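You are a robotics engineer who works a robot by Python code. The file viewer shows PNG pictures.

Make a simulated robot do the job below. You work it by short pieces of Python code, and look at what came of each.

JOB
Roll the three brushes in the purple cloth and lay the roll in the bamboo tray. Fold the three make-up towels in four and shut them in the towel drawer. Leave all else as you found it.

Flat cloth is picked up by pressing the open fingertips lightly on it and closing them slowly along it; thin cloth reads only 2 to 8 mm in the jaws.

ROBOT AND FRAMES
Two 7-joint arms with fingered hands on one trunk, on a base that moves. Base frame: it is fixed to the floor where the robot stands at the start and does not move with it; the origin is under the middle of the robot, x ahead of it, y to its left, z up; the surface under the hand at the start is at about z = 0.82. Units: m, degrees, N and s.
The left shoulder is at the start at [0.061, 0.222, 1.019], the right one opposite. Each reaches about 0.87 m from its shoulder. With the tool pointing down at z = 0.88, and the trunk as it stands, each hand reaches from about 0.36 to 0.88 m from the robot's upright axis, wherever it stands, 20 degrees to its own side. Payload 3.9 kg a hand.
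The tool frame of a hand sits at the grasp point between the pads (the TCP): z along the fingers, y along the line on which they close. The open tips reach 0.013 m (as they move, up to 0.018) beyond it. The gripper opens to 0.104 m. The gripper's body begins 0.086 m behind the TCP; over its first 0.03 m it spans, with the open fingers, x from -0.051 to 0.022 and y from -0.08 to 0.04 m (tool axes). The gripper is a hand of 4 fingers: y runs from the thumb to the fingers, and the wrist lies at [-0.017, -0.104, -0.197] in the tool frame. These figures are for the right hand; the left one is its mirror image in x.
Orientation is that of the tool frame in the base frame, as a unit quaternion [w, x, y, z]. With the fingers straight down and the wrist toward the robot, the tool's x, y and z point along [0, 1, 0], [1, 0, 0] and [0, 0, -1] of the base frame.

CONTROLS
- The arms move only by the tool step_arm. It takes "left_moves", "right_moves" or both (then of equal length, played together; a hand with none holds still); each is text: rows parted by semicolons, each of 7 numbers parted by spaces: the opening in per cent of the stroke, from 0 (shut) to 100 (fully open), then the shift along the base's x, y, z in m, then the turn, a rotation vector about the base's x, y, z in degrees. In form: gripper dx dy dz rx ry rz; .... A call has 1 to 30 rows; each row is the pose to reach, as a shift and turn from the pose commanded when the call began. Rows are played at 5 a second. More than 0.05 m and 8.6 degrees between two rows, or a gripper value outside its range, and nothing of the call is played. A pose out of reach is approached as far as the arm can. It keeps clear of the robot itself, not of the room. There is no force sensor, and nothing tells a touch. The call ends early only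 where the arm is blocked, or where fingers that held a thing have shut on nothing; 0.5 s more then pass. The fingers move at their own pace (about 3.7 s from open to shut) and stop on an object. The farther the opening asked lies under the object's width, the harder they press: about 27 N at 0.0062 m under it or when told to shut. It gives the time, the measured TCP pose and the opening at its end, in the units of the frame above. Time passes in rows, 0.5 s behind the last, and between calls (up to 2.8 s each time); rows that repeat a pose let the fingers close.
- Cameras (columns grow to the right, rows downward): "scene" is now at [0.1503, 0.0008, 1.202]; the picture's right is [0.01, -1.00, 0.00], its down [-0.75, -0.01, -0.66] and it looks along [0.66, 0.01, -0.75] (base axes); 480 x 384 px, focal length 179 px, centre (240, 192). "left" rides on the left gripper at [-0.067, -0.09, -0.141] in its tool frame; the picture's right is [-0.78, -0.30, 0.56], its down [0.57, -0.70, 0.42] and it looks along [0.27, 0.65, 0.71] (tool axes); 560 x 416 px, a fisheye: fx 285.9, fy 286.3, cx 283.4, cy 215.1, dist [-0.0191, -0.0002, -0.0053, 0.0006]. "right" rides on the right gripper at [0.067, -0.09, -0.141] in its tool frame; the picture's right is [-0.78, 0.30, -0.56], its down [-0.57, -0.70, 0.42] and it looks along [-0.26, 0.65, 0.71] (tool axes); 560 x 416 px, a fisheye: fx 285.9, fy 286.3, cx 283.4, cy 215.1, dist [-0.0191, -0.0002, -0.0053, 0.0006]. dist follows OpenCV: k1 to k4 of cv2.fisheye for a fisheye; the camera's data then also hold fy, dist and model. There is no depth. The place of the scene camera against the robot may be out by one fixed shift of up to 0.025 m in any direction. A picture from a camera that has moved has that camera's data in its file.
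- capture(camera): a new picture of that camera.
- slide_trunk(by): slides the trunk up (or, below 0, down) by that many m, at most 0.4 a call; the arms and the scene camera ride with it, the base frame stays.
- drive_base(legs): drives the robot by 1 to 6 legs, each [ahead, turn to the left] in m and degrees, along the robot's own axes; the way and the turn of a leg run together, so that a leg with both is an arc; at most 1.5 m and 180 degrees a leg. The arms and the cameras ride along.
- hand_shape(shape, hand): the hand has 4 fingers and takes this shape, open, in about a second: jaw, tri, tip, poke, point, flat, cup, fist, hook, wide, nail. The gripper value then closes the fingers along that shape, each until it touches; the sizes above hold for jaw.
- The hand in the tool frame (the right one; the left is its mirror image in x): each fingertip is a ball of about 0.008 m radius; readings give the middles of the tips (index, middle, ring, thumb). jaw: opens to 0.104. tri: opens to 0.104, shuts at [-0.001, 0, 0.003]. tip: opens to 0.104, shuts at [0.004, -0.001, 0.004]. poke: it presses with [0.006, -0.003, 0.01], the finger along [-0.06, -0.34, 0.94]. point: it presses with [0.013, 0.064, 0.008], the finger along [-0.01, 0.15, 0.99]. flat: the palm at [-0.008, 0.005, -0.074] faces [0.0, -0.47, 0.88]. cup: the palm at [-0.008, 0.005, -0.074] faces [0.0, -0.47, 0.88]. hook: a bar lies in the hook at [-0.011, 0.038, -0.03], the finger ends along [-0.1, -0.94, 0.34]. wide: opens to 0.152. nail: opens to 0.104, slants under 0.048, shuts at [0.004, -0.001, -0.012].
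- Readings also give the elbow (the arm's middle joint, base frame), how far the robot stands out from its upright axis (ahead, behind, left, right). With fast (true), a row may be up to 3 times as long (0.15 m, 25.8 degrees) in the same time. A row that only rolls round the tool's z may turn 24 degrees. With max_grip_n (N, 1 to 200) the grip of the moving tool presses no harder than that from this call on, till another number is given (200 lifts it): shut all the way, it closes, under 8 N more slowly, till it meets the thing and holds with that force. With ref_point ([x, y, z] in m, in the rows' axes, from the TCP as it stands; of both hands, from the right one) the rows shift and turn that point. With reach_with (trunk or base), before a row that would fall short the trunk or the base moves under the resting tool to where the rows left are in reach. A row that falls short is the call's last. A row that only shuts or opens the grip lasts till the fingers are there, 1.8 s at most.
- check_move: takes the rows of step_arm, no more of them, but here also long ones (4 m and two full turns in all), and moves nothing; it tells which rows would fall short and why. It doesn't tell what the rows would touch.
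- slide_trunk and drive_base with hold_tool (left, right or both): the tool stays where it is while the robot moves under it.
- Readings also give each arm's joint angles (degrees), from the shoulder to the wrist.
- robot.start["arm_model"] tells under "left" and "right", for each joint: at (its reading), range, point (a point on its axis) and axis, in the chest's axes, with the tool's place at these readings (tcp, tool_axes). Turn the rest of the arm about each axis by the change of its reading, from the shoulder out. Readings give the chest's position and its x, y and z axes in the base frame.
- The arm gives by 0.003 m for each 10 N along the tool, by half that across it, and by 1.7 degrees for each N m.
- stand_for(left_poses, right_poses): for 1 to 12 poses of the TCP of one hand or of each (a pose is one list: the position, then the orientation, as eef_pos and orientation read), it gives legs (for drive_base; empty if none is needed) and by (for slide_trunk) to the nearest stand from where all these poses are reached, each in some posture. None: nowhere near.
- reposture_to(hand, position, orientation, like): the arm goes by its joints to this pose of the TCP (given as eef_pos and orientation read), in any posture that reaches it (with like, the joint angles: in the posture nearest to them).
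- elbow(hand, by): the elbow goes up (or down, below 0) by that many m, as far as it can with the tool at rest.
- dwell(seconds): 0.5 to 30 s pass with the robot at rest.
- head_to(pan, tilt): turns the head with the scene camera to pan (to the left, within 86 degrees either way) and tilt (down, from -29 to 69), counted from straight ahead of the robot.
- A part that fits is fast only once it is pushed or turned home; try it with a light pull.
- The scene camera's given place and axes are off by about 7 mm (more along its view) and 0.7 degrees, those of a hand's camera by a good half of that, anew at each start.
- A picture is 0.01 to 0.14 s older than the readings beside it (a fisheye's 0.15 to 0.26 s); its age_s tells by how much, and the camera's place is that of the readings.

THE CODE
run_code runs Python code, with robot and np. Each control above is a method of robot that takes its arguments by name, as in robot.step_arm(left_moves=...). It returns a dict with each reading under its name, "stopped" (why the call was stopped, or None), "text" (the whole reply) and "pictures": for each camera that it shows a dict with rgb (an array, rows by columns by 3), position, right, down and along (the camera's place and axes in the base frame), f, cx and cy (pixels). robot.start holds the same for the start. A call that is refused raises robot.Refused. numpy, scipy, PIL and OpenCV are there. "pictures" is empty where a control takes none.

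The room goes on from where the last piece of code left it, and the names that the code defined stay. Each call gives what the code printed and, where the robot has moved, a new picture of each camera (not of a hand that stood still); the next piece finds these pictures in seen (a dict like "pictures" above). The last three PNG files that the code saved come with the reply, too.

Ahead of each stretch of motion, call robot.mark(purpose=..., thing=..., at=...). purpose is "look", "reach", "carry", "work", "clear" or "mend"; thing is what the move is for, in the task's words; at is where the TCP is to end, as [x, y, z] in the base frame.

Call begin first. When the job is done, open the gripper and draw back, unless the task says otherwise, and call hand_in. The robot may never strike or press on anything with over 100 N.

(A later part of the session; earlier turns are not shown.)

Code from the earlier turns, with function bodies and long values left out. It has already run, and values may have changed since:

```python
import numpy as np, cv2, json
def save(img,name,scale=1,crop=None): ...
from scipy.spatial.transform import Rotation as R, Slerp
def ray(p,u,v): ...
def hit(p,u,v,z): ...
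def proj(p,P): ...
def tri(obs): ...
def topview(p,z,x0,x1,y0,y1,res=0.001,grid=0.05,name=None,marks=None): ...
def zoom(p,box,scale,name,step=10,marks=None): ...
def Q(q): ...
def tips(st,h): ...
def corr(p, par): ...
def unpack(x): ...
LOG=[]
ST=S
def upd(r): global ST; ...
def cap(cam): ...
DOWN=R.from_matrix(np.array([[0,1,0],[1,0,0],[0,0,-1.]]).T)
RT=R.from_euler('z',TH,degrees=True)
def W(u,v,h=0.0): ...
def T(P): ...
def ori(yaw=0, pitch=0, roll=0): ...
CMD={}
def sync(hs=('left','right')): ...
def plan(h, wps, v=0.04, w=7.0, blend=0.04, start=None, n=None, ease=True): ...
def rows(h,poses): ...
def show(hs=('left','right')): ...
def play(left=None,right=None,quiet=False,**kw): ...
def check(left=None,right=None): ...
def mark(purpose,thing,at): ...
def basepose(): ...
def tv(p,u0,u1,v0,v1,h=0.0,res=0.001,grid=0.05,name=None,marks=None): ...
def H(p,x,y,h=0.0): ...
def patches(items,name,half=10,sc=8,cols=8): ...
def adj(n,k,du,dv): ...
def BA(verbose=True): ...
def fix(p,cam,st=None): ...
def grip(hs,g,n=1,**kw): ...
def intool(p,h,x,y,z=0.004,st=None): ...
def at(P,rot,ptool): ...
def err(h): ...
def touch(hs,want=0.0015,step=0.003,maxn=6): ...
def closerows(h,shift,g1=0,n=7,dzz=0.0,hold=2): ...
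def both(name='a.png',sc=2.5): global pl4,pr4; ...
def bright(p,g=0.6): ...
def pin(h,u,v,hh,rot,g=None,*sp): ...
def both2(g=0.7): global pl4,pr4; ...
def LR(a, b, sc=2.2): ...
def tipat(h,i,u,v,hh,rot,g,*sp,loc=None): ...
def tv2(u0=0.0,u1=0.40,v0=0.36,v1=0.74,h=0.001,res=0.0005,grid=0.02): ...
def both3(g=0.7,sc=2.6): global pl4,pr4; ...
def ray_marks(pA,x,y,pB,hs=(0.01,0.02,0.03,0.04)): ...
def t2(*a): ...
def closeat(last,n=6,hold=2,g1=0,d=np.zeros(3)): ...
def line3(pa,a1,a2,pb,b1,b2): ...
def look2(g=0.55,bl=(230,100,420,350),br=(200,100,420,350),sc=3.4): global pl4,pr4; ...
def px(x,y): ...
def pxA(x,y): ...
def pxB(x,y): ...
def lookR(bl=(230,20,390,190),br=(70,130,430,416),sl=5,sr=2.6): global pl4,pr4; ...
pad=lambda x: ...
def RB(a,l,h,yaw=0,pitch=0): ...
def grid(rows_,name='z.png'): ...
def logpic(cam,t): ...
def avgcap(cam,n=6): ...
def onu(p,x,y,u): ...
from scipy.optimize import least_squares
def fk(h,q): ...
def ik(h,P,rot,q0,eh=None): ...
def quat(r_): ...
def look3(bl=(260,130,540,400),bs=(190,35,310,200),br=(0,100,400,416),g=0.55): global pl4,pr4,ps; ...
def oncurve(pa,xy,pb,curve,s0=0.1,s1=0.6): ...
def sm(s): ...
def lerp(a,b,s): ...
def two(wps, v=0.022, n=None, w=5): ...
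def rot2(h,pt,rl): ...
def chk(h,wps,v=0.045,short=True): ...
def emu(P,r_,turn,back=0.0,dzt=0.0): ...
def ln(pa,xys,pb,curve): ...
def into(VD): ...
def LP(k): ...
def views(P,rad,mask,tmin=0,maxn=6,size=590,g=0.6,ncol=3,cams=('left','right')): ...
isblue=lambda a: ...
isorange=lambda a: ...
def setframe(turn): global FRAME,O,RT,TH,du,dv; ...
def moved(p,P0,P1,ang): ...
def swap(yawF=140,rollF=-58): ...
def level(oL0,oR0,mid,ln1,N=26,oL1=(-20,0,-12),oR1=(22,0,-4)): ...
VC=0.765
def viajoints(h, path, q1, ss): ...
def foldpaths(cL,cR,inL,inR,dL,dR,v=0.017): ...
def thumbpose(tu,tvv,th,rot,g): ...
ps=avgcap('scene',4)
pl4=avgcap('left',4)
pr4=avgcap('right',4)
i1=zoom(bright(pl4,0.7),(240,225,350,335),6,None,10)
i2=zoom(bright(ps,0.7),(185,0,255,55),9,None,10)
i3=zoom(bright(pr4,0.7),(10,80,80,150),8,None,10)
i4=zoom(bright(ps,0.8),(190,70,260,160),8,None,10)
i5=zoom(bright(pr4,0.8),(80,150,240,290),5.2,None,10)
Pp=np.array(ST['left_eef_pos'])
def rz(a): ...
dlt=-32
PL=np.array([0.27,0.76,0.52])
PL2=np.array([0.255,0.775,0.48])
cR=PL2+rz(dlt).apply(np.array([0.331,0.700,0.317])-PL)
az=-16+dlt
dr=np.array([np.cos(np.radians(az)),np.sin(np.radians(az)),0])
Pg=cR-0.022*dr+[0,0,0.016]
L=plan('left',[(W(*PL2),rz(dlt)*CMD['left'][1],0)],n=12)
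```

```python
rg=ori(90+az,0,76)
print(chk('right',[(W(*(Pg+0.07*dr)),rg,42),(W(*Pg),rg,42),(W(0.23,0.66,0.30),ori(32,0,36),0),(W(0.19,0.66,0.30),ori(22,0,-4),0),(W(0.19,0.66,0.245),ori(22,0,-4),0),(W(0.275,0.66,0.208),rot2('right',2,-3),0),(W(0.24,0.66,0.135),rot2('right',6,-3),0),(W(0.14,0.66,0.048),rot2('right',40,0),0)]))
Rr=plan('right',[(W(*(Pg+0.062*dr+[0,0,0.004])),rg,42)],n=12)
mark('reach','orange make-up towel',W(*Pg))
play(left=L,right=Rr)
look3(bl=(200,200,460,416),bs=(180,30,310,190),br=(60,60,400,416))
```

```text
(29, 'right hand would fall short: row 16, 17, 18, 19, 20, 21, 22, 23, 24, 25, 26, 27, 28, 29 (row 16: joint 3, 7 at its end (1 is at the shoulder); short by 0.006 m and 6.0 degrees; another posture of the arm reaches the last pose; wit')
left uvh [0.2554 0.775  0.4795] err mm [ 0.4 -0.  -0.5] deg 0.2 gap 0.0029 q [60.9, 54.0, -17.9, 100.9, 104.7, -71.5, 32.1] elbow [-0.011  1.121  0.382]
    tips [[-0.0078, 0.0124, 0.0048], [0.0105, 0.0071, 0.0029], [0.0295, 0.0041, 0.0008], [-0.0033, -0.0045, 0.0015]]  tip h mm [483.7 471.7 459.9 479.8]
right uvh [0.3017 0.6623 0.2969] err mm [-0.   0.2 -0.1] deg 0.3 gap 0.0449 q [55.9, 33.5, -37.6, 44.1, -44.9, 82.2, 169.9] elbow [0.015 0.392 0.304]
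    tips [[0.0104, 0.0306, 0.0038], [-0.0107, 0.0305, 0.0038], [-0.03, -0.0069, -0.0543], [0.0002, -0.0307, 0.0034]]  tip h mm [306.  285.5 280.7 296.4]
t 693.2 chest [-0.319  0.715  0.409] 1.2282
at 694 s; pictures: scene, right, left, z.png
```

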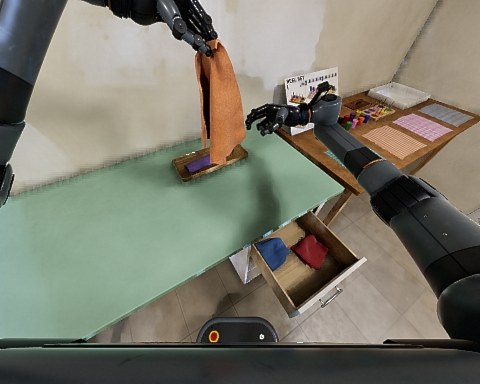

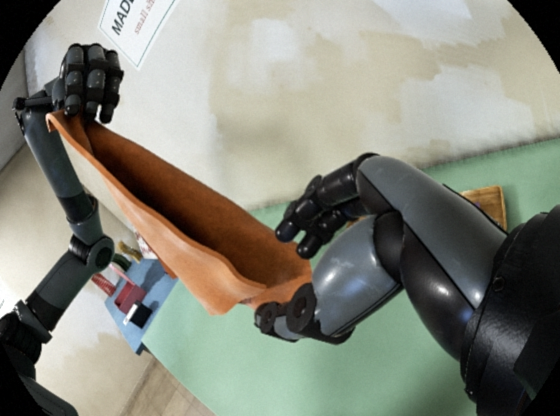

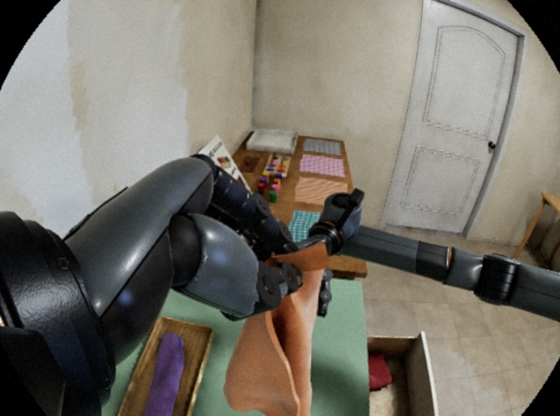

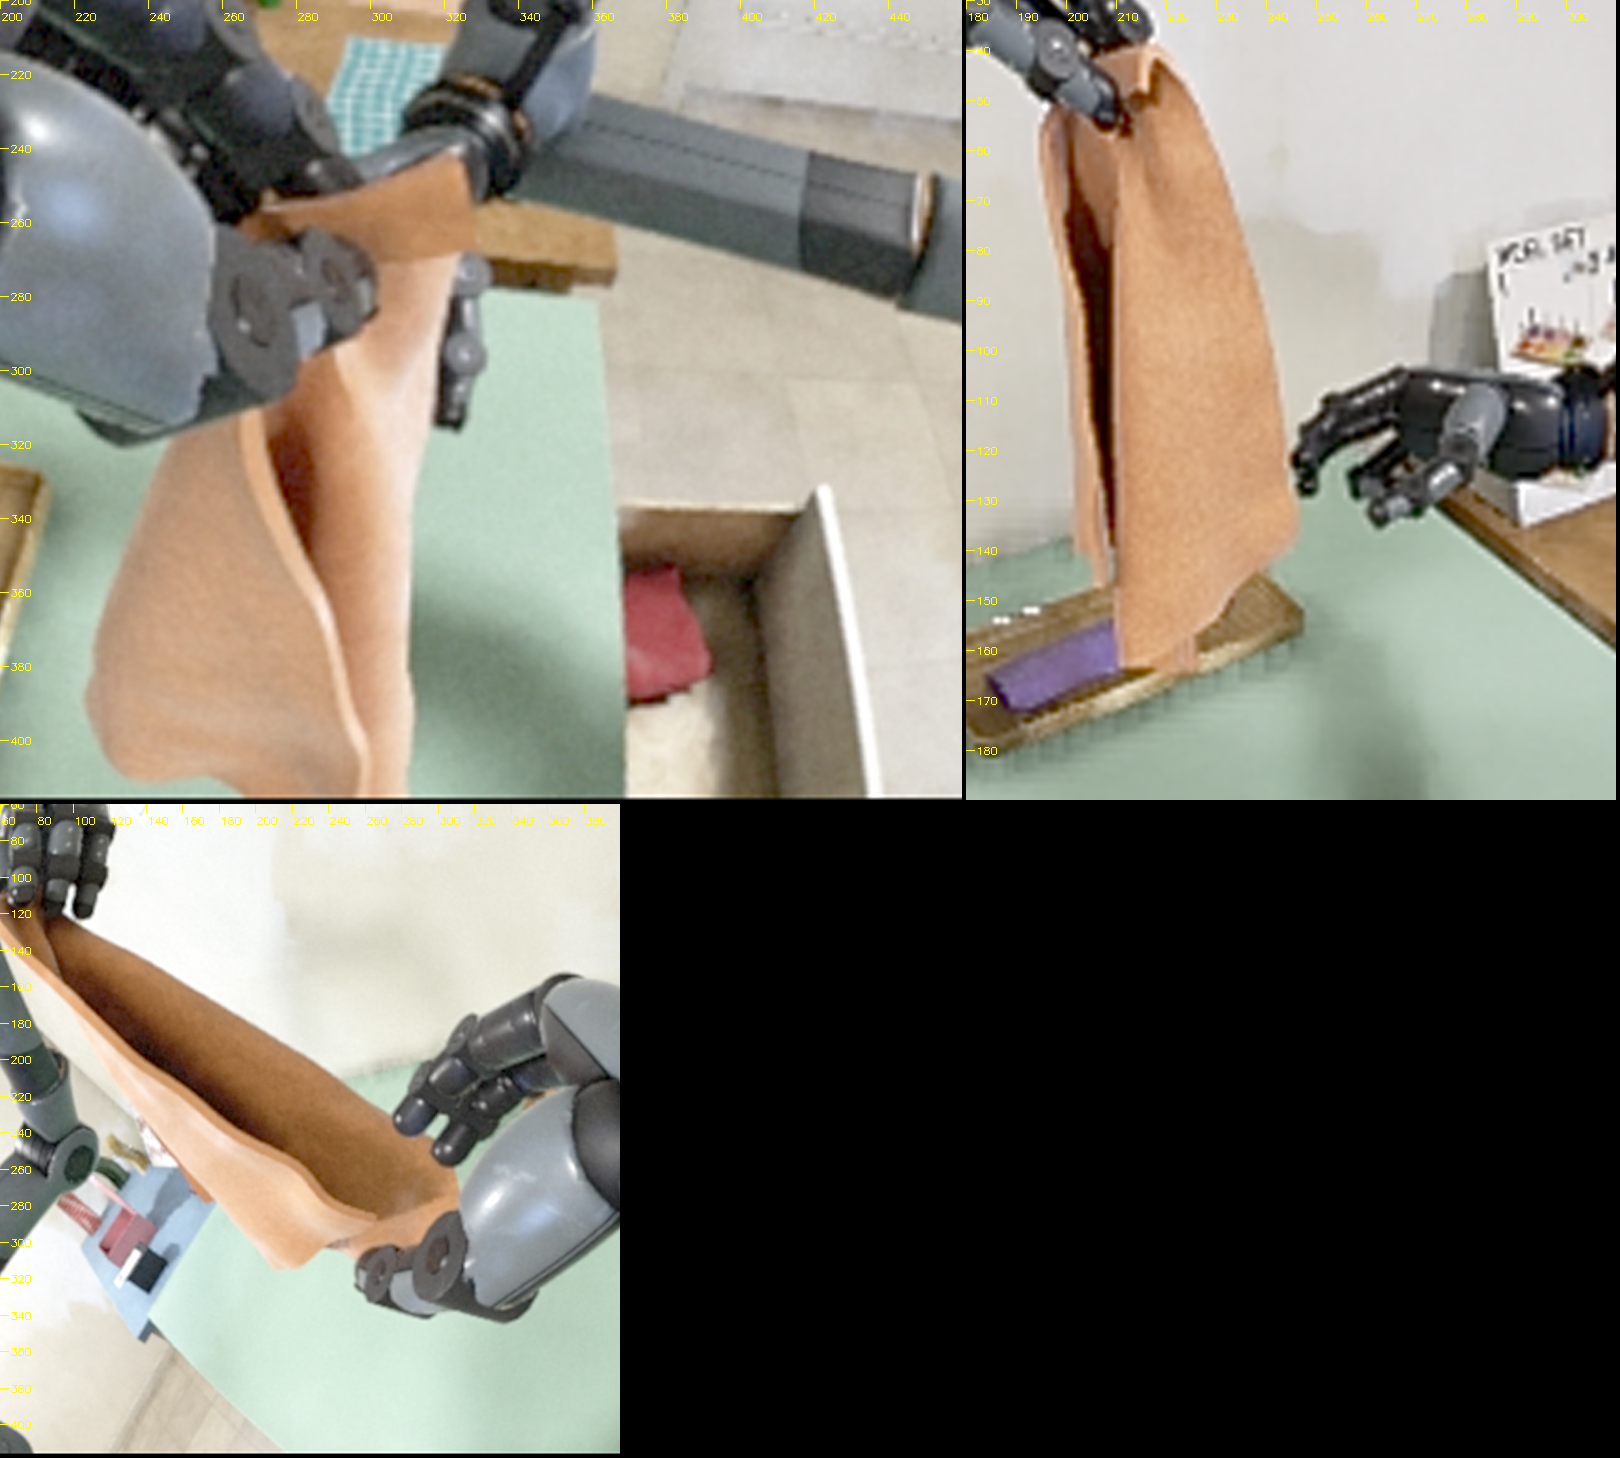

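```python
ps=avgcap('scene',4); pr4=avgcap('right',4)
i1=zoom(bright(pr4,0.9),(170,220,320,330),7,None,10); i2=zoom(bright(ps,0.9),(205,100,270,170),11,None,5)
grid([[i1,i2]],'z.png')
print('corner',t2((ps,245.5,139),(pr4,266,286)))
for xy in [(245.5,128),(243.5,110),(240,92)]: print('top hem',xy,oncurve(ps,xy,pr4,[(266,286),(245,280),(225,262),(195,240),(165,215),(125,180)],0.3,0.7))
for xy in [(240,143),(234,147),(230,155),(220,161),(212,163)]: print('side hem',xy,oncurve(ps,xy,pr4,[(266,286),(250,296),(238,302),(225,312),(213,314)],0.3,0.7))
print('thumb',t2((ps,262.5,133),(pr4,264,318)))
print(T(np.array(ST['right_eef_pos'])+CMD['right'][1].apply([0,-0.0307,0.0034])))
```

```text
corner (array([0.2778, 0.6997, 0.27  ]), array([[-0.9, -1.5],
       [ 1.7,  5.9]]))
top hem (245.5, 128) (array([0.275 , 0.6981, 0.3028]), np.float64(0.49008940993681555))
top hem (243.5, 110) (array([0.2709, 0.7049, 0.356 ]), np.float64(0.4610240162796587))
top hem (240, 92) (array([0.2667, 0.7141, 0.4011]), np.float64(0.44361775562806655))
side hem (240, 143) (array([0.243 , 0.7133, 0.2753]), np.float64(0.20418169847348017))
side hem (234, 147) (array([0.2386, 0.7303, 0.2647]), np.float64(0.18384304668280668))
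side hem (230, 155) (array([0.2206, 0.7415, 0.2504]), np.float64(8.592651558598726))
side hem (220, 161) (array([0.2108, 0.7705, 0.2362]), np.float64(5.163901218684675))
side hem (212, 163) (array([0.2136, 0.795 , 0.2259]), np.float64(0.11658437082394303))
thumb (array([0.2727, 0.6498, 0.2901]), array([[-0.3, -0.4],
       [ 0.6,  2.1]]))
[0.2767 0.6442 0.2961]
at 694 s; pictures: z.png
```

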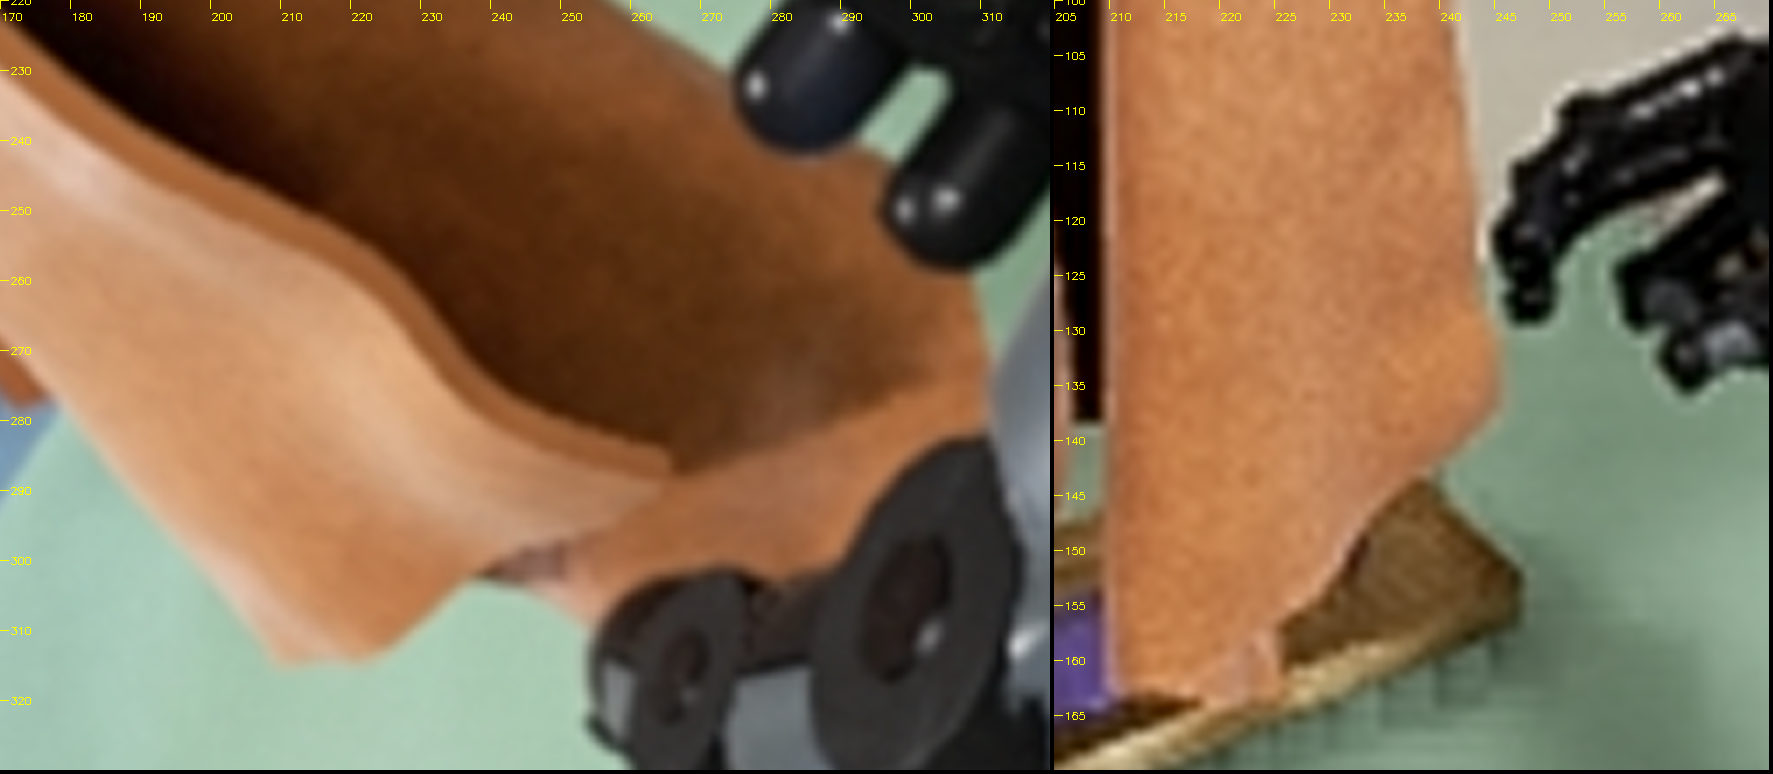

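```python
Pg=np.array([0.260,0.711,0.293])
q0=np.array(ST['right_joint angles'],float); qg=ik('right',W(*Pg),rg,q0)[0]; print(qg.round(0))
poses=[('hold',W(0.19,0.66,0.30),ori(22,0,-4)),('low',W(0.275,0.66,0.208),rot2('right',2,-3)),('mid',W(0.24,0.66,0.135),rot2('right',6,-3)),('end',W(0.14,0.66,0.048),rot2('right',40,0))]
for nm,P,r_ in poses:
    for seed in ([30,40,-30,90,-100,40,160],[30,40,-30,90,30,-40,0],[30,40,-30,90,-30,-40,60],[90,30,-130,70,16,30,78]):
        q,e1,e2,el=ik('right',P,r_,np.array(seed,float)); print(nm,q.round(0),round(e1,4),round(e2,1),el.round(2))
# history of the right arm's joints
last=None
for c,p,st in LOG:
    if 596<st['time_s']<640 and st['time_s']!=last and c=='scene':
        last=st['time_s']; print(last,T(st['right_eef_pos']).round(3),np.round(st['right_joint angles']),np.round(st['left_joint angles']))
```

```text
[ 53.  41. -50.  64. -34.  67. 171.]
hold [  35.    3.    2.  122. -163.  114.  171.] 0.0032 8.0 [-0.05  0.5   0.19]
hold [  45.   32.  -31.  130.   38. -109.   41.] 0.0 0.0 [-0.01  0.38  0.26]
hold [  44.   27.  -29.  129.   34. -111.   38.] 0.0 0.0 [-0.02  0.4   0.24]
hold [ 143.   62. -146.  111.  -32.   23.  171.] 0.0049 17.2 [-0.09  0.37  0.65]
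low [  32.    7.   -1.  103. -163.   95.  171.] 0.0013 4.2 [-0.06  0.48  0.18]
low [ 39.  28. -35. 112.  27. -89.  32.] 0.0 0.0 [-0.04  0.39  0.23]
low [ 40.  30. -36. 113.  28. -88.  33.] 0.0 0.0 [-0.03  0.39  0.23]
low [ 128.   49. -146.   99.  -28.    8.  171.] 0.0025 10.1 [-0.02  0.41  0.61]
mid [  17.    8.   -7.  111. -163.   82.  171.] 0.0015 4.9 [-0.13  0.46  0.14]
mid [ 24.  27. -39. 117.  12. -81.  31.] 0.0 0.0 [-0.1   0.39  0.18]
mid [ 30.  35. -45. 119.  17. -78.  39.] 0.0 0.0 [-0.08  0.36  0.21]
mid [ 110.   54. -132.  121.   24.  -38.  110.] 0.0 0.0 [0.01 0.37 0.54]
end [ -34.   -0.  -18.  119. -157.   14.  135.] 0.0 0.0 [-0.39  0.51  0.15]
end [-39. -11. -35. 119. -24. -14. -15.] 0.0 0.0 [-0.4   0.57  0.17]
end [ -3.  40. -56. 115. -61. -44.  76.] 0.0 0.0 [-0.25  0.32  0.17]
end [  58.   52. -117.  119.  -41.  -80.  113.] 0.0 0.0 [-0.02  0.32  0.32]
596.7 [0.269 0.745 0.259] [  76.   30. -114.   49.   40.   83.  146.] [ 72.  43. -23.  84. 114. -80.  17.]
606.3 [0.24 0.7  0.45] [ 90.  72. -77.  93. -18.  56.  41.] [ 19.  52.  -2.  93. 122. -57.  22.]
616.7 [0.24 0.7  0.45] [ 90.  72. -77.  94. -18.  56.  41.] [ 20.  54. -26. 121.  99. -36.  39.]
622.7 [0.19  0.657 0.3  ] [ 117.   73. -105.  136.   70.  -54.   72.] [ 39.  81. -25. 134.  79. -66.  47.]
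626.2 [0.275 0.657 0.208] [ 103.   62. -109.  118.   54.  -44.   75.] [ 41.  66. -40. 118.  62. -61.  40.]
630.7 [0.224 0.666 0.044] [  63.   47. -114.  107.  -32.  -74.  116.] [ -8.  30. -27. 105. -29. -13.  41.]
633.7 [0.165 0.649 0.14 ] [  92.   75. -121.  132.    5.  -27.   94.] [-18.  77. -18. 138.   5. -33.  53.]
637.4 [0.272 0.767 0.07 ] [  99.   28. -133.   72.   15.   29.   81.] [-18.  77. -18. 138.   5. -33.  53.]
at 694 s; pictures: none, as the robot has not moved
```

```python
def viaj(h,path,q0,q1,ss):
    out=[]
    for (P,r_,g),s in zip(path,ss):
        qs=q0+(q1-q0)*s
        f=lambda x:np.r_[(fk(h,np.r_[x,qs[4:]])[0]-P)*100,(x-qs[:4])*0.002]
        x=least_squares(f,qs[:4]).x; q=np.r_[x,qs[4:]]; out.append((P,fk(h,q)[1],g))
    return out
def eul(r_):
    m=(RT.inv()*r_*DOWN.inv()).as_euler('ZXY',degrees=True); return np.array([m[0],-m[2],m[1]]).round(0)
G=plan('right',[(W(*Pg),rg,36)],v=0.014)
G+= [(W(*Pg),rg,g) for g in (24,12,0,0,0)]
sv=dict(CMD); CMD['right']=G[-1]
HW=0.101
L1,R1=level((-44,15,-42),(42,0,76),(0.19,VC,0.30),2*HW,N=24,oL1=(-20,0,-24),oR1=(22,0,-4))
CMD.update(sv)
N=len(R1); ss=[0.7*sm(i/N)+0.3*i/N for i in range(1,N+1)]
for seed in ([117,73,-105,136,70,-54,72],[80,58,-70,133,58,-84,62]):
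    q1=ik('right',R1[-1][0],R1[-1][1],np.array(seed,float))[0]; print(q1.round(0))
    R2=viaj('right',R1,qg,q1,ss); print([tuple(eul(x[1])) for x in R2[::3]])
    r=check(right=G[-6:-5]+R2,left=[CMD['left']]+L1)
r=check(right=G[-6:-5]+R1,left=[CMD['left']]+L1)
```

```text
span 0.19771191162901625
[ 117.   72. -105.  135.   70.  -54.   73.]
[(np.float64(45.0), np.float64(4.0), np.float64(75.0)), (np.float64(54.0), np.float64(18.0), np.float64(71.0)), (np.float64(52.0), np.float64(24.0), np.float64(65.0)), (np.float64(41.0), np.float64(22.0), np.float64(57.0)), (np.float64(28.0), np.float64(17.0), np.float64(47.0)), (np.float64(20.0), np.float64(12.0), np.float64(33.0)), (np.float64(19.0), np.float64(8.0), np.float64(16.0)), (np.float64(21.0), np.float64(3.0), np.float64(2.0))]
check: every row is in reach
left fingertips at the last pose, as now bent (base frame): [[0.671, 0.356, 1.118], [0.684, 0.369, 1.112], [0.698, 0.381, 1.106], [0.668, 0.374, 1.119]]
right fingertips at the last pose, as now bent (base frame): [[0.575, 0.217, 1.114], [0.568, 0.197, 1.116], [0.528, 0.194, 1.175], [0.514, 0.226, 1.116]]
[ 77.  67. -63. 134.  63. -77.  64.]
[(np.float64(47.0), np.float64(6.0), np.float64(76.0)), (np.float64(60.0), np.float64(27.0), np.float64(72.0)), (np.float64(59.0), np.float64(36.0), np.float64(66.0)), (np.float64(43.0), np.float64(32.0), np.float64(58.0)), (np.float64(27.0), np.float64(24.0), np.float64(45.0)), (np.float64(19.0), np.float64(18.0), np.float64(28.0)), (np.float64(18.0), np.float64(11.0), np.float64(12.0)), (np.float64(20.0), np.float64(4.0), np.float64(0.0))]
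check: every row is in reach
left fingertips at the last pose, as now bent (base frame): [[0.671, 0.356, 1.118], [0.684, 0.369, 1.112], [0.698, 0.381, 1.106], [0.668, 0.374, 1.119]]
right fingertips at the last pose, as now bent (base frame): [[0.575, 0.217, 1.114], [0.568, 0.197, 1.116], [0.528, 0.194, 1.175], [0.514, 0.226, 1.116]]
check: right hand would fall short: row 19, 20, 21, 22, 23, 24, 25 (row 19: joint 3, 7 at its end (1 is at the shoulder); short by 0.006 m and 5.0 degrees; another posture of the arm reaches the last pose; with reach_with the robot looks for a place from which the rows are in reach)
left fingertips at the last pose, as now bent (base frame): [[0.671, 0.356, 1.118], [0.684, 0.369, 1.112], [0.698, 0.381, 1.106], [0.668, 0.374, 1.119]]
right fingertips at the last pose, as now bent (base frame): [[0.575, 0.217, 1.114], [0.568, 0.197, 1.116], [0.528, 0.194, 1.175], [0.514, 0.226, 1.116]]
at 694 s; pictures: scene
```

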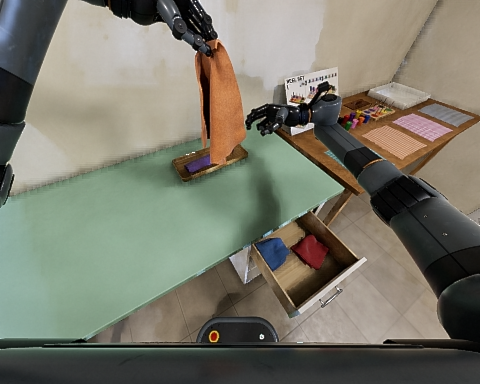

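```python
mark('reach','orange make-up towel',W(*Pg))
play(right=G,max_grip_n=22)
look3(bl=(200,200,460,416),bs=(180,30,310,190),br=(120,140,400,360))
```

```text
right uvh [0.2604 0.7112 0.2929] err mm [ 0.4  0.2 -0.1] deg 0.3 gap 0.0 q [51.7, 39.5, -46.4, 63.2, -38.1, 68.4, 172.7] elbow [-0.003  0.363  0.297]
    tips [[0.0072, 0.0055, 0.0049], [-0.0115, 0.0033, 0.0047], [-0.0299, -0.0076, -0.062], [-0.0003, -0.0118, 0.0042]]  tip h mm [298.7 280.6 278.8 291.6]
t 699.2 chest [-0.319  0.715  0.41 ] 1.2292
at 699 s; pictures: scene, right, z.png
```

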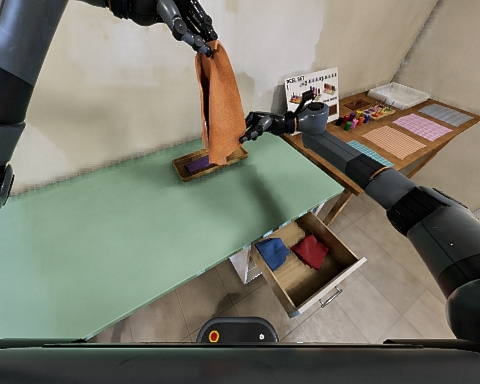

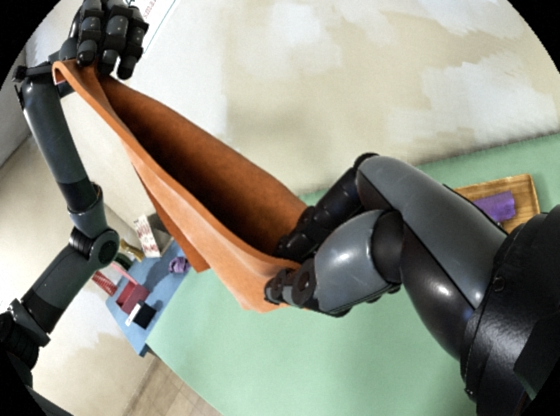

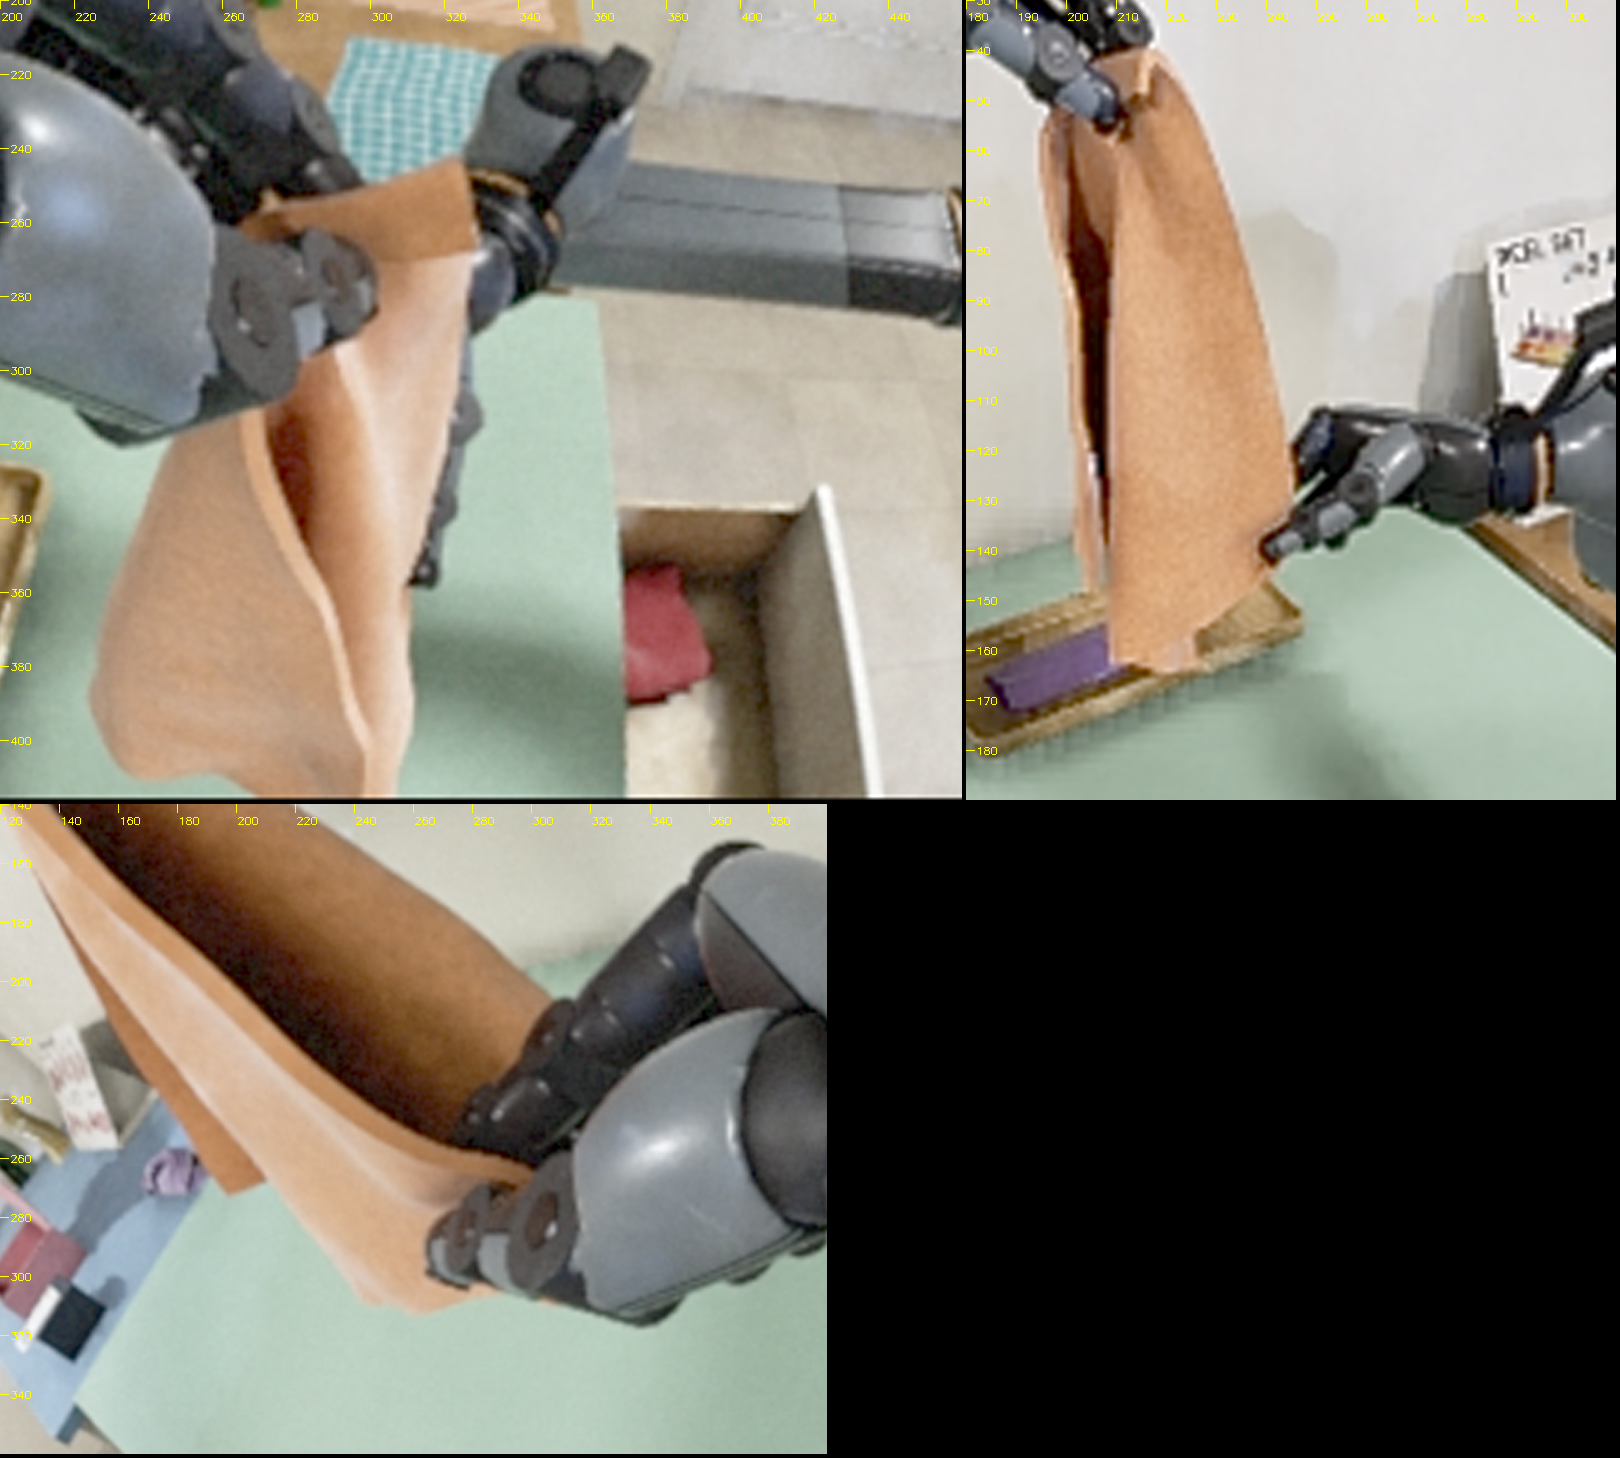

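```python
L1,R1=level((-44,15,-42),(42,0,76),(0.19,VC,0.30),2*HW,N=24,oL1=(-20,0,-24),oR1=(22,0,-4))
qg=np.array(ST['right_joint angles'],float); qg=ik('right',CMD['right'][0],CMD['right'][1],qg)[0]
q1=ik('right',R1[-1][0],R1[-1][1],np.array([117,73,-105,136,70,-54,72.]))[0]
R2=viaj('right',R1,qg,q1,ss); R2[-1]=R1[-1]
r=check(left=L1,right=R2)
if 'every row' in r['text']:
    mark('work','orange make-up towel',R2[-1][0])
    play(left=L1,right=R2)
    look3(bl=(220,130,540,416),bs=(170,60,290,220),br=(0,100,400,416))
```

```text
span 0.19771191162901625
check: every row is in reach
left fingertips at the last pose, as now bent (base frame): [[0.671, 0.356, 1.118], [0.684, 0.369, 1.112], [0.698, 0.381, 1.106], [0.668, 0.374, 1.119]]
right fingertips at the last pose, as now bent (base frame): [[0.55, 0.222, 1.114], [0.544, 0.205, 1.115], [0.529, 0.195, 1.183], [0.532, 0.22, 1.115]]
left uvh [0.1897 0.8656 0.2999] err mm [-0.3 -0.4 -0.1] deg 0.1 gap 0.0029 q [30.2, 76.2, -15.8, 131.1, 85.9, -63.7, 44.0] elbow [-0.136  1.205  0.37 ]
    tips [[-0.0078, 0.0124, 0.0048], [0.0109, 0.0077, 0.0031], [0.0295, 0.0041, 0.0008], [-0.0033, -0.0045, 0.0015]]  tip h mm [298.7 292.6 287.2 299.9]
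right uvh [0.1904 0.6647 0.2996] err mm [ 0.4  0.7 -0.4] deg 0.3 gap 0.0 q [151.4, 56.4, -141.4, 133.9, 74.2, -28.3, 84.2] elbow [-0.106  0.401  0.684]
    tips [[0.0068, 0.0035, 0.0036], [-0.0109, 0.0047, 0.0063], [-0.0304, -0.0041, -0.0639], [-0.0016, -0.0114, 0.0047]]  tip h mm [295.6 294.1 365.4 295. ]
t 704.6 chest [-0.319  0.715  0.41 ] 1.2293
at 705 s; pictures: scene, right, left, z.png
```

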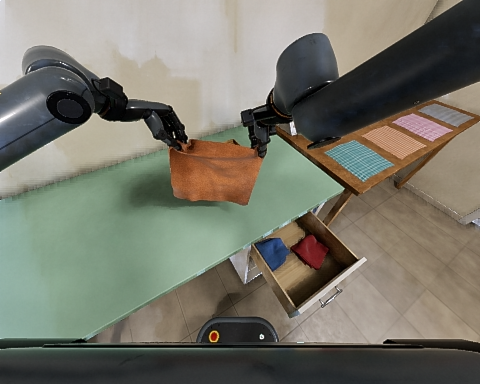

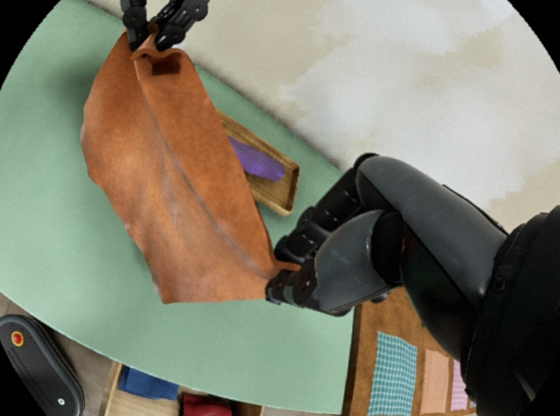

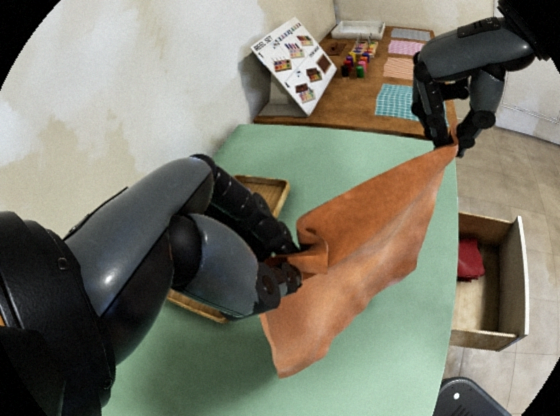

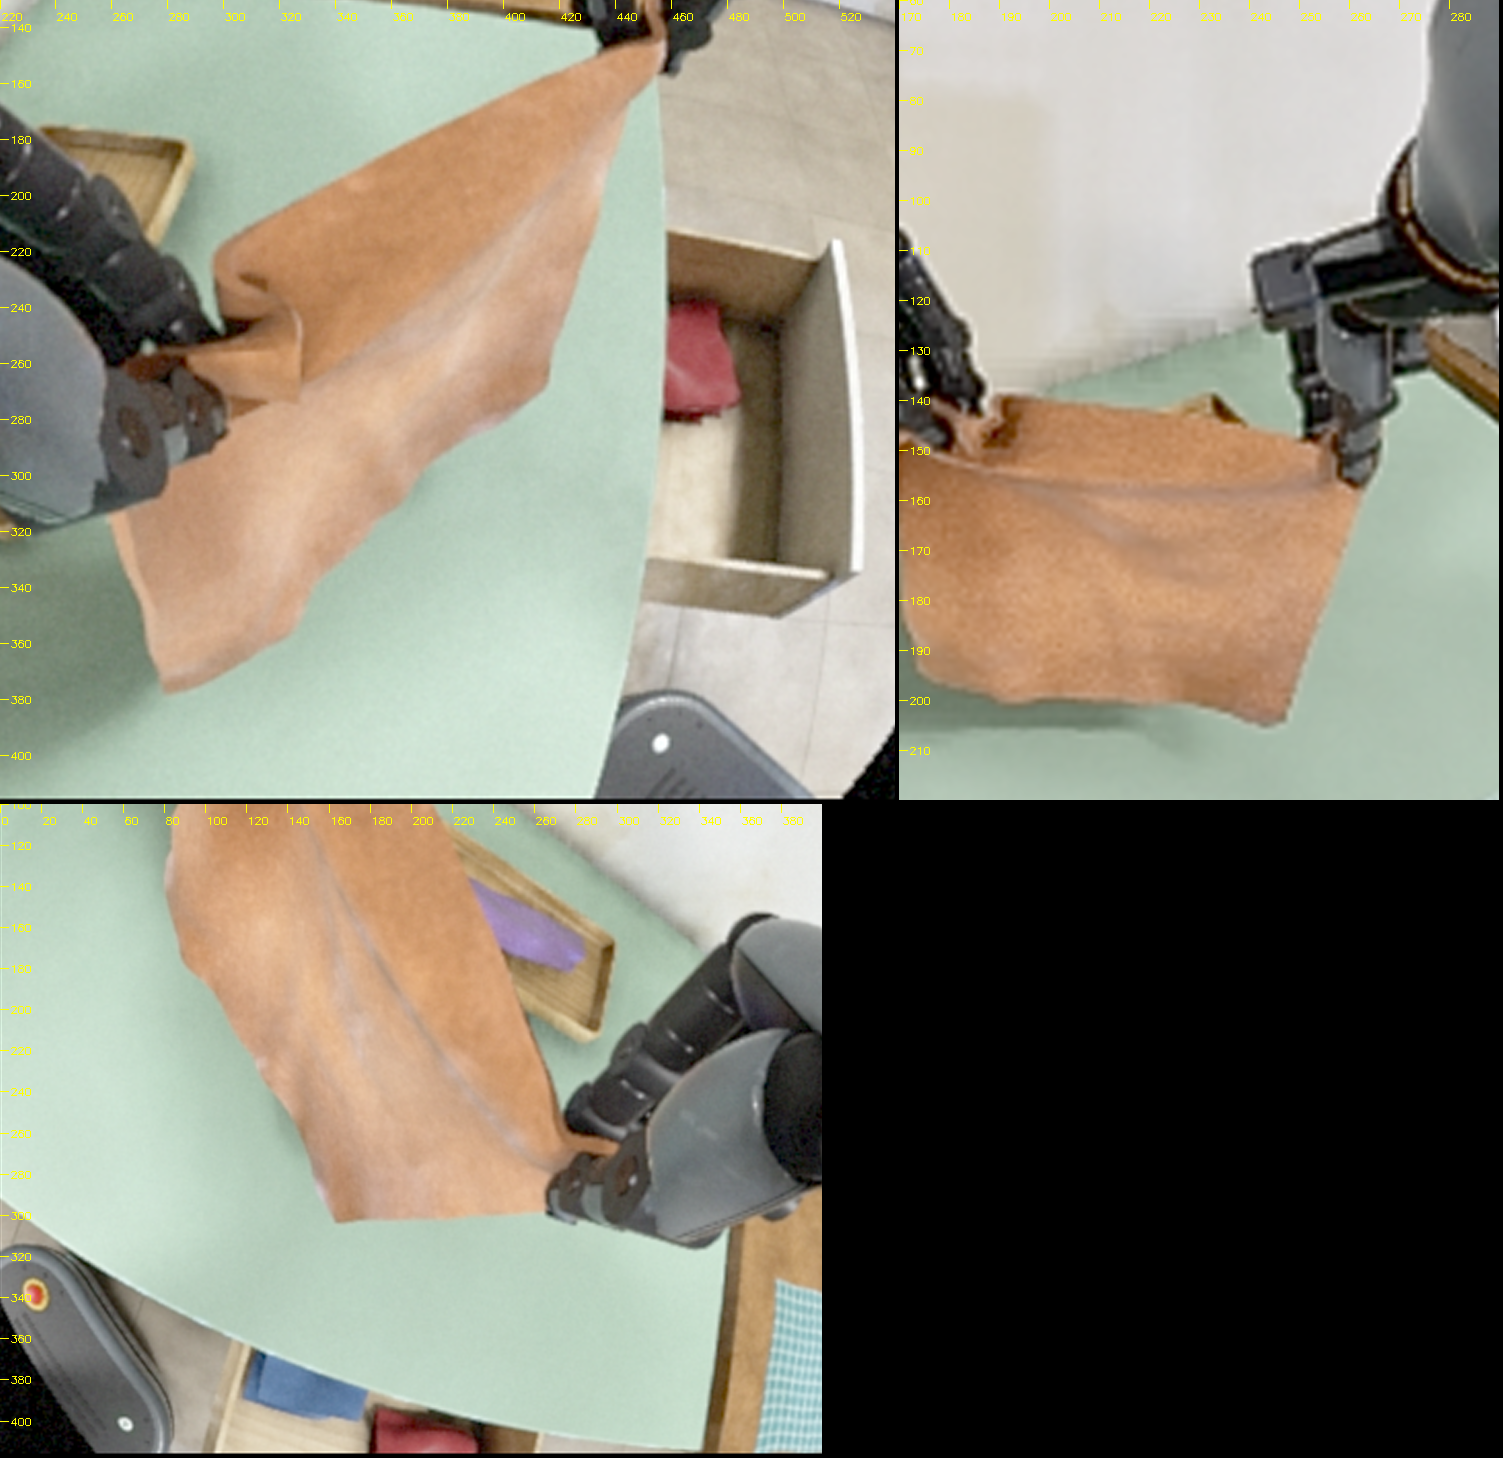

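```python
print('BL',t2((pl4,278,377),(ps,174,196)))
print('BR',t2((pl4,416,268),(ps,247,204),(pr4,163,303)))
print('kink',t2((pl4,298,220),(ps,190,139.5),(pr4,183,52)))
print('K1',t2((pl4,327,274),(pr4,132,58)))
i1=zoom(bright(pr4,0.7),(90,0,220,130),7,None,10); i2=zoom(bright(pl4,0.7),(250,200,360,310),8,None,10)
grid([[i1,i2]],'z.png')
```

```text
BL (array([0.1816, 0.9292, 0.1108]), array([[-0.7,  1.8],
       [ 0.7, -0.3]]))
BR (array([0.175 , 0.6852, 0.0815]), array([[-1.7,  0. ],
       [ 0.8, -0.9],
       [-3.4,  1.4]]))
kink (array([0.2106, 0.8377, 0.3121]), array([[-3.3, -0.1],
       [ 1.4, -1.2],
       [-6.4,  1. ]]))
K1 (array([0.1738, 0.8455, 0.3043]), array([[-2.8, -5.6],
       [-5.1,  1.6]]))
at 705 s; pictures: z.png
```

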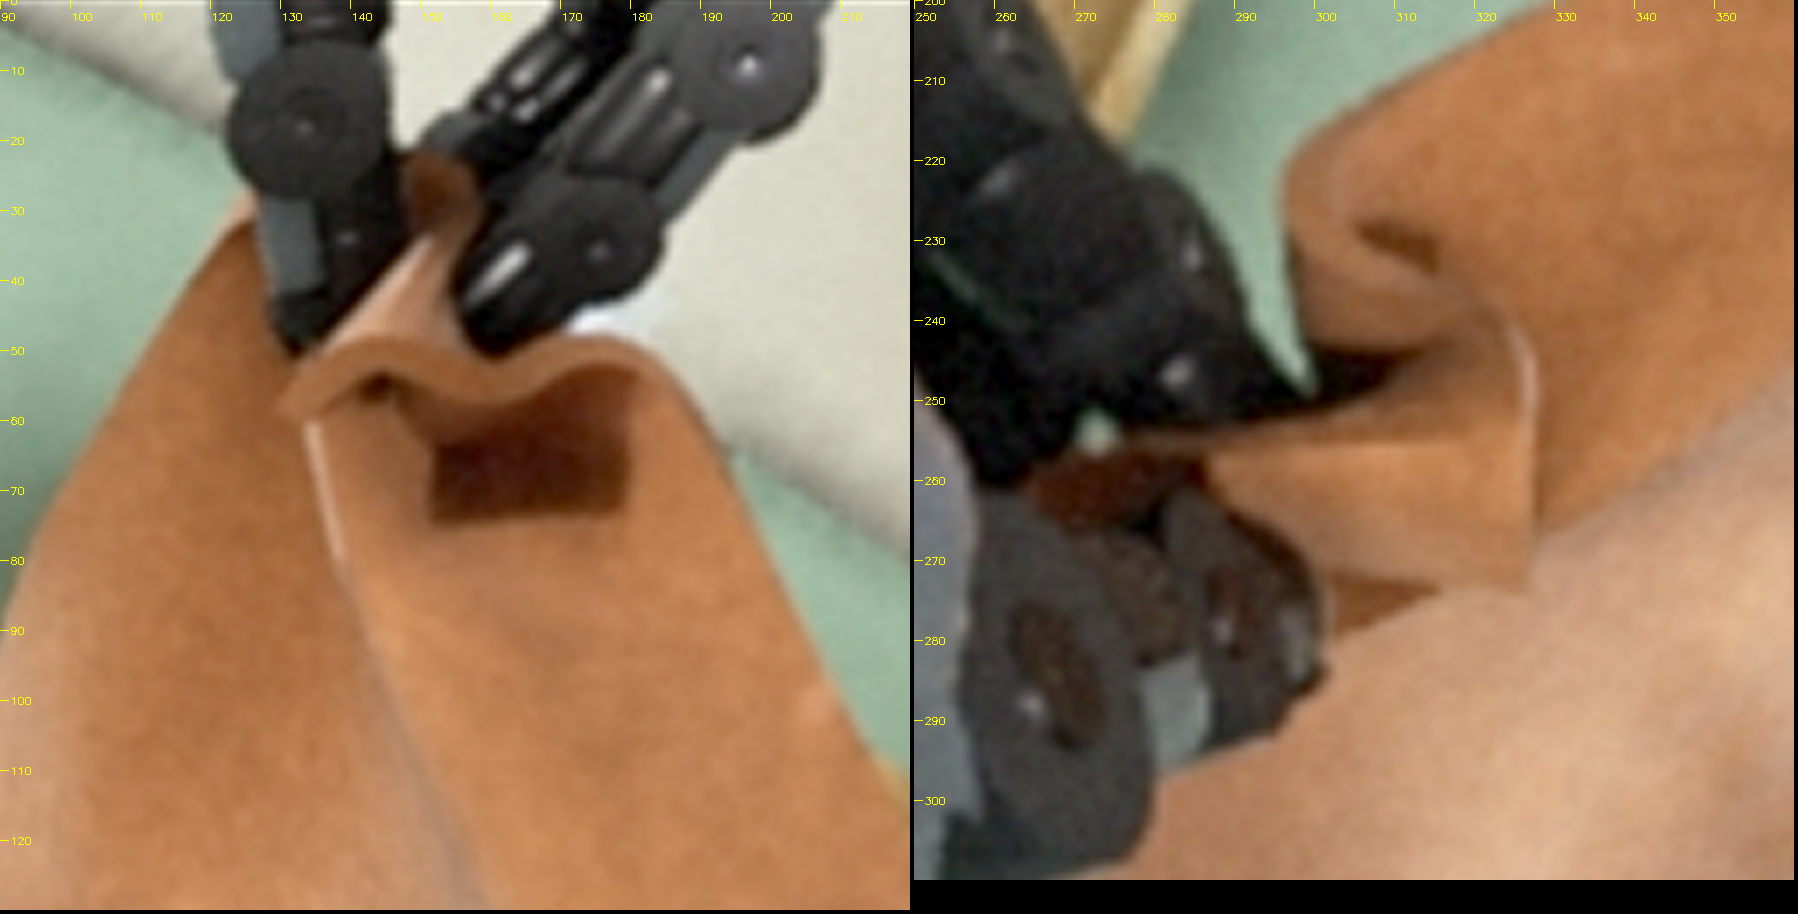

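```python
for o in [(22,0,-4),(25,15,0),(30,25,-10),(40,15,-25),(22,25,10)]:
    w=[(W(0.21,0.675,0.39),ori(*lerp((22,0,-4),o,0.6)),0),(W(0.25,0.70,0.46),ori(*o),0)]
    print(o,chk('right',w+[(W(0.19,0.66,0.30),ori(22,0,-4),0)]),ik('right',w[-1][0],w[-1][1],np.array(ST['right_joint angles'],float))[0].round(0))
print(chk('left',[(W(0.24,0.815,0.30),ori(-25,0,-66),0),(W(0.25,0.88,0.27),ori(-25,0,-72),40)]))
```

```text
(22, 0, -4) (10, 'every row is in reach') [ 146.   56. -116.  106.  112.  -52.   48.]
(25, 15, 0) (10, 'every row is in reach') [ 155.   62. -131.  121.   91.  -29.   65.]
(30, 25, -10) (10, 'every row is in reach') [ 154.   67. -135.  127.   54.  -26.   84.]
(40, 15, -25) (12, 'every row is in reach') [ 162.   56. -139.  123.   78.  -24.   55.]
(22, 25, 10) (11, 'every row is in reach') [ 149.   72. -131.  128.   55.  -26.   99.]
(11, 'every row is in reach')
at 705 s; pictures: scene
```

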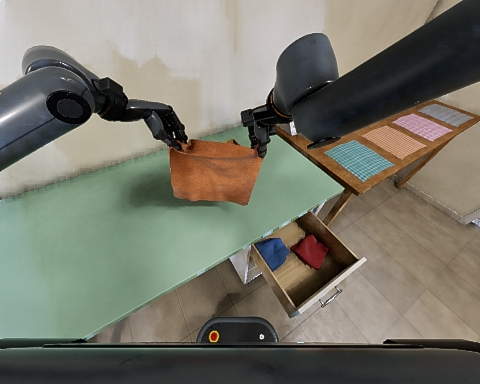

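```python
N=15; L=[];Rr=[]
pR0=T(CMD['right'][0]); pL0=T(CMD['left'][0]); pR1=np.array([0.235,0.70,0.46])
for i in range(1,N+1):
    s=0.7*sm(i/N)+0.3*i/N
    pR=lerp(pR0,pR1,s); el=np.radians(-66)*s; azm=np.radians(14)*s; ln=0.202-0.012*min(1,2*s)
    pL=pR+ln*np.array([np.sin(azm)*np.cos(el),np.cos(azm)*np.cos(el),np.sin(el)])
    Rr.append((W(*pR),ori(*lerp((22,0,-4),(42,4,-10),s)),0)); L.append((W(*pL),ori(*lerp((-20,0,-24),(-30,0,-68),s)),0))
pL=T(L[-1][0]); print(pL)
L2=plan('left',[(W(*(pL+[0.003,0.006,-0.006])),ori(-30,0,-70),40,0.008),(W(*(pL+[0.04,0.075,-0.025])),ori(-32,0,-72),42)],start=L[-1],v=0.018)
r=check(left=L+L2,right=Rr)
if 'every row' in r['text']:
    mark('mend','orange make-up towel',L2[-1][0])
    play(left=L+L2,right=Rr)
    look3(bl=(160,60,540,400),bs=(170,30,290,200),br=(0,100,400,416))
```

```text
[0.2537 0.775  0.2864]
check: every row is in reach
left fingertips at the last pose, as now bent (base frame): [[0.739, 0.278, 1.087], [0.745, 0.284, 1.069], [0.751, 0.29, 1.052], [0.738, 0.296, 1.083]]
right fingertips at the last pose, as now bent (base frame): [[0.605, 0.222, 1.274], [0.607, 0.204, 1.275], [0.593, 0.197, 1.347], [0.59, 0.213, 1.275]]
left uvh [0.2934 0.85   0.2611] err mm [-0.3 -0.  -0.3] deg 0.3 gap 0.0426 q [40.5, 42.6, -14.5, 75.4, 118.6, -77.1, 11.8] elbow [-0.043  1.103  0.276]
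    tips [[-0.0088, 0.0294, 0.0037], [0.0102, 0.0286, 0.0042], [0.0324, 0.029, 0.0012], [0.0004, -0.0296, 0.0029]]  tip h mm [268.2 250.  229.8 260. ]
right uvh [0.235  0.7007 0.4601] err mm [-0.   0.7  0.1] deg 0.4 gap 0.0 q [142.6, 64.2, -111.2, 113.8, 108.2, -45.1, 30.1] elbow [-0.096  0.368  0.661]
    tips [[0.0072, 0.0042, 0.0052], [-0.0109, 0.0047, 0.0063], [-0.0304, -0.0041, -0.0639], [-0.0016, -0.0114, 0.0047]]  tip h mm [454.1 456.1 527.8 454.9]
t 710.9 chest [-0.319  0.715  0.41 ] 1.2292
at 713 s; pictures: scene, right, left, z.png
```

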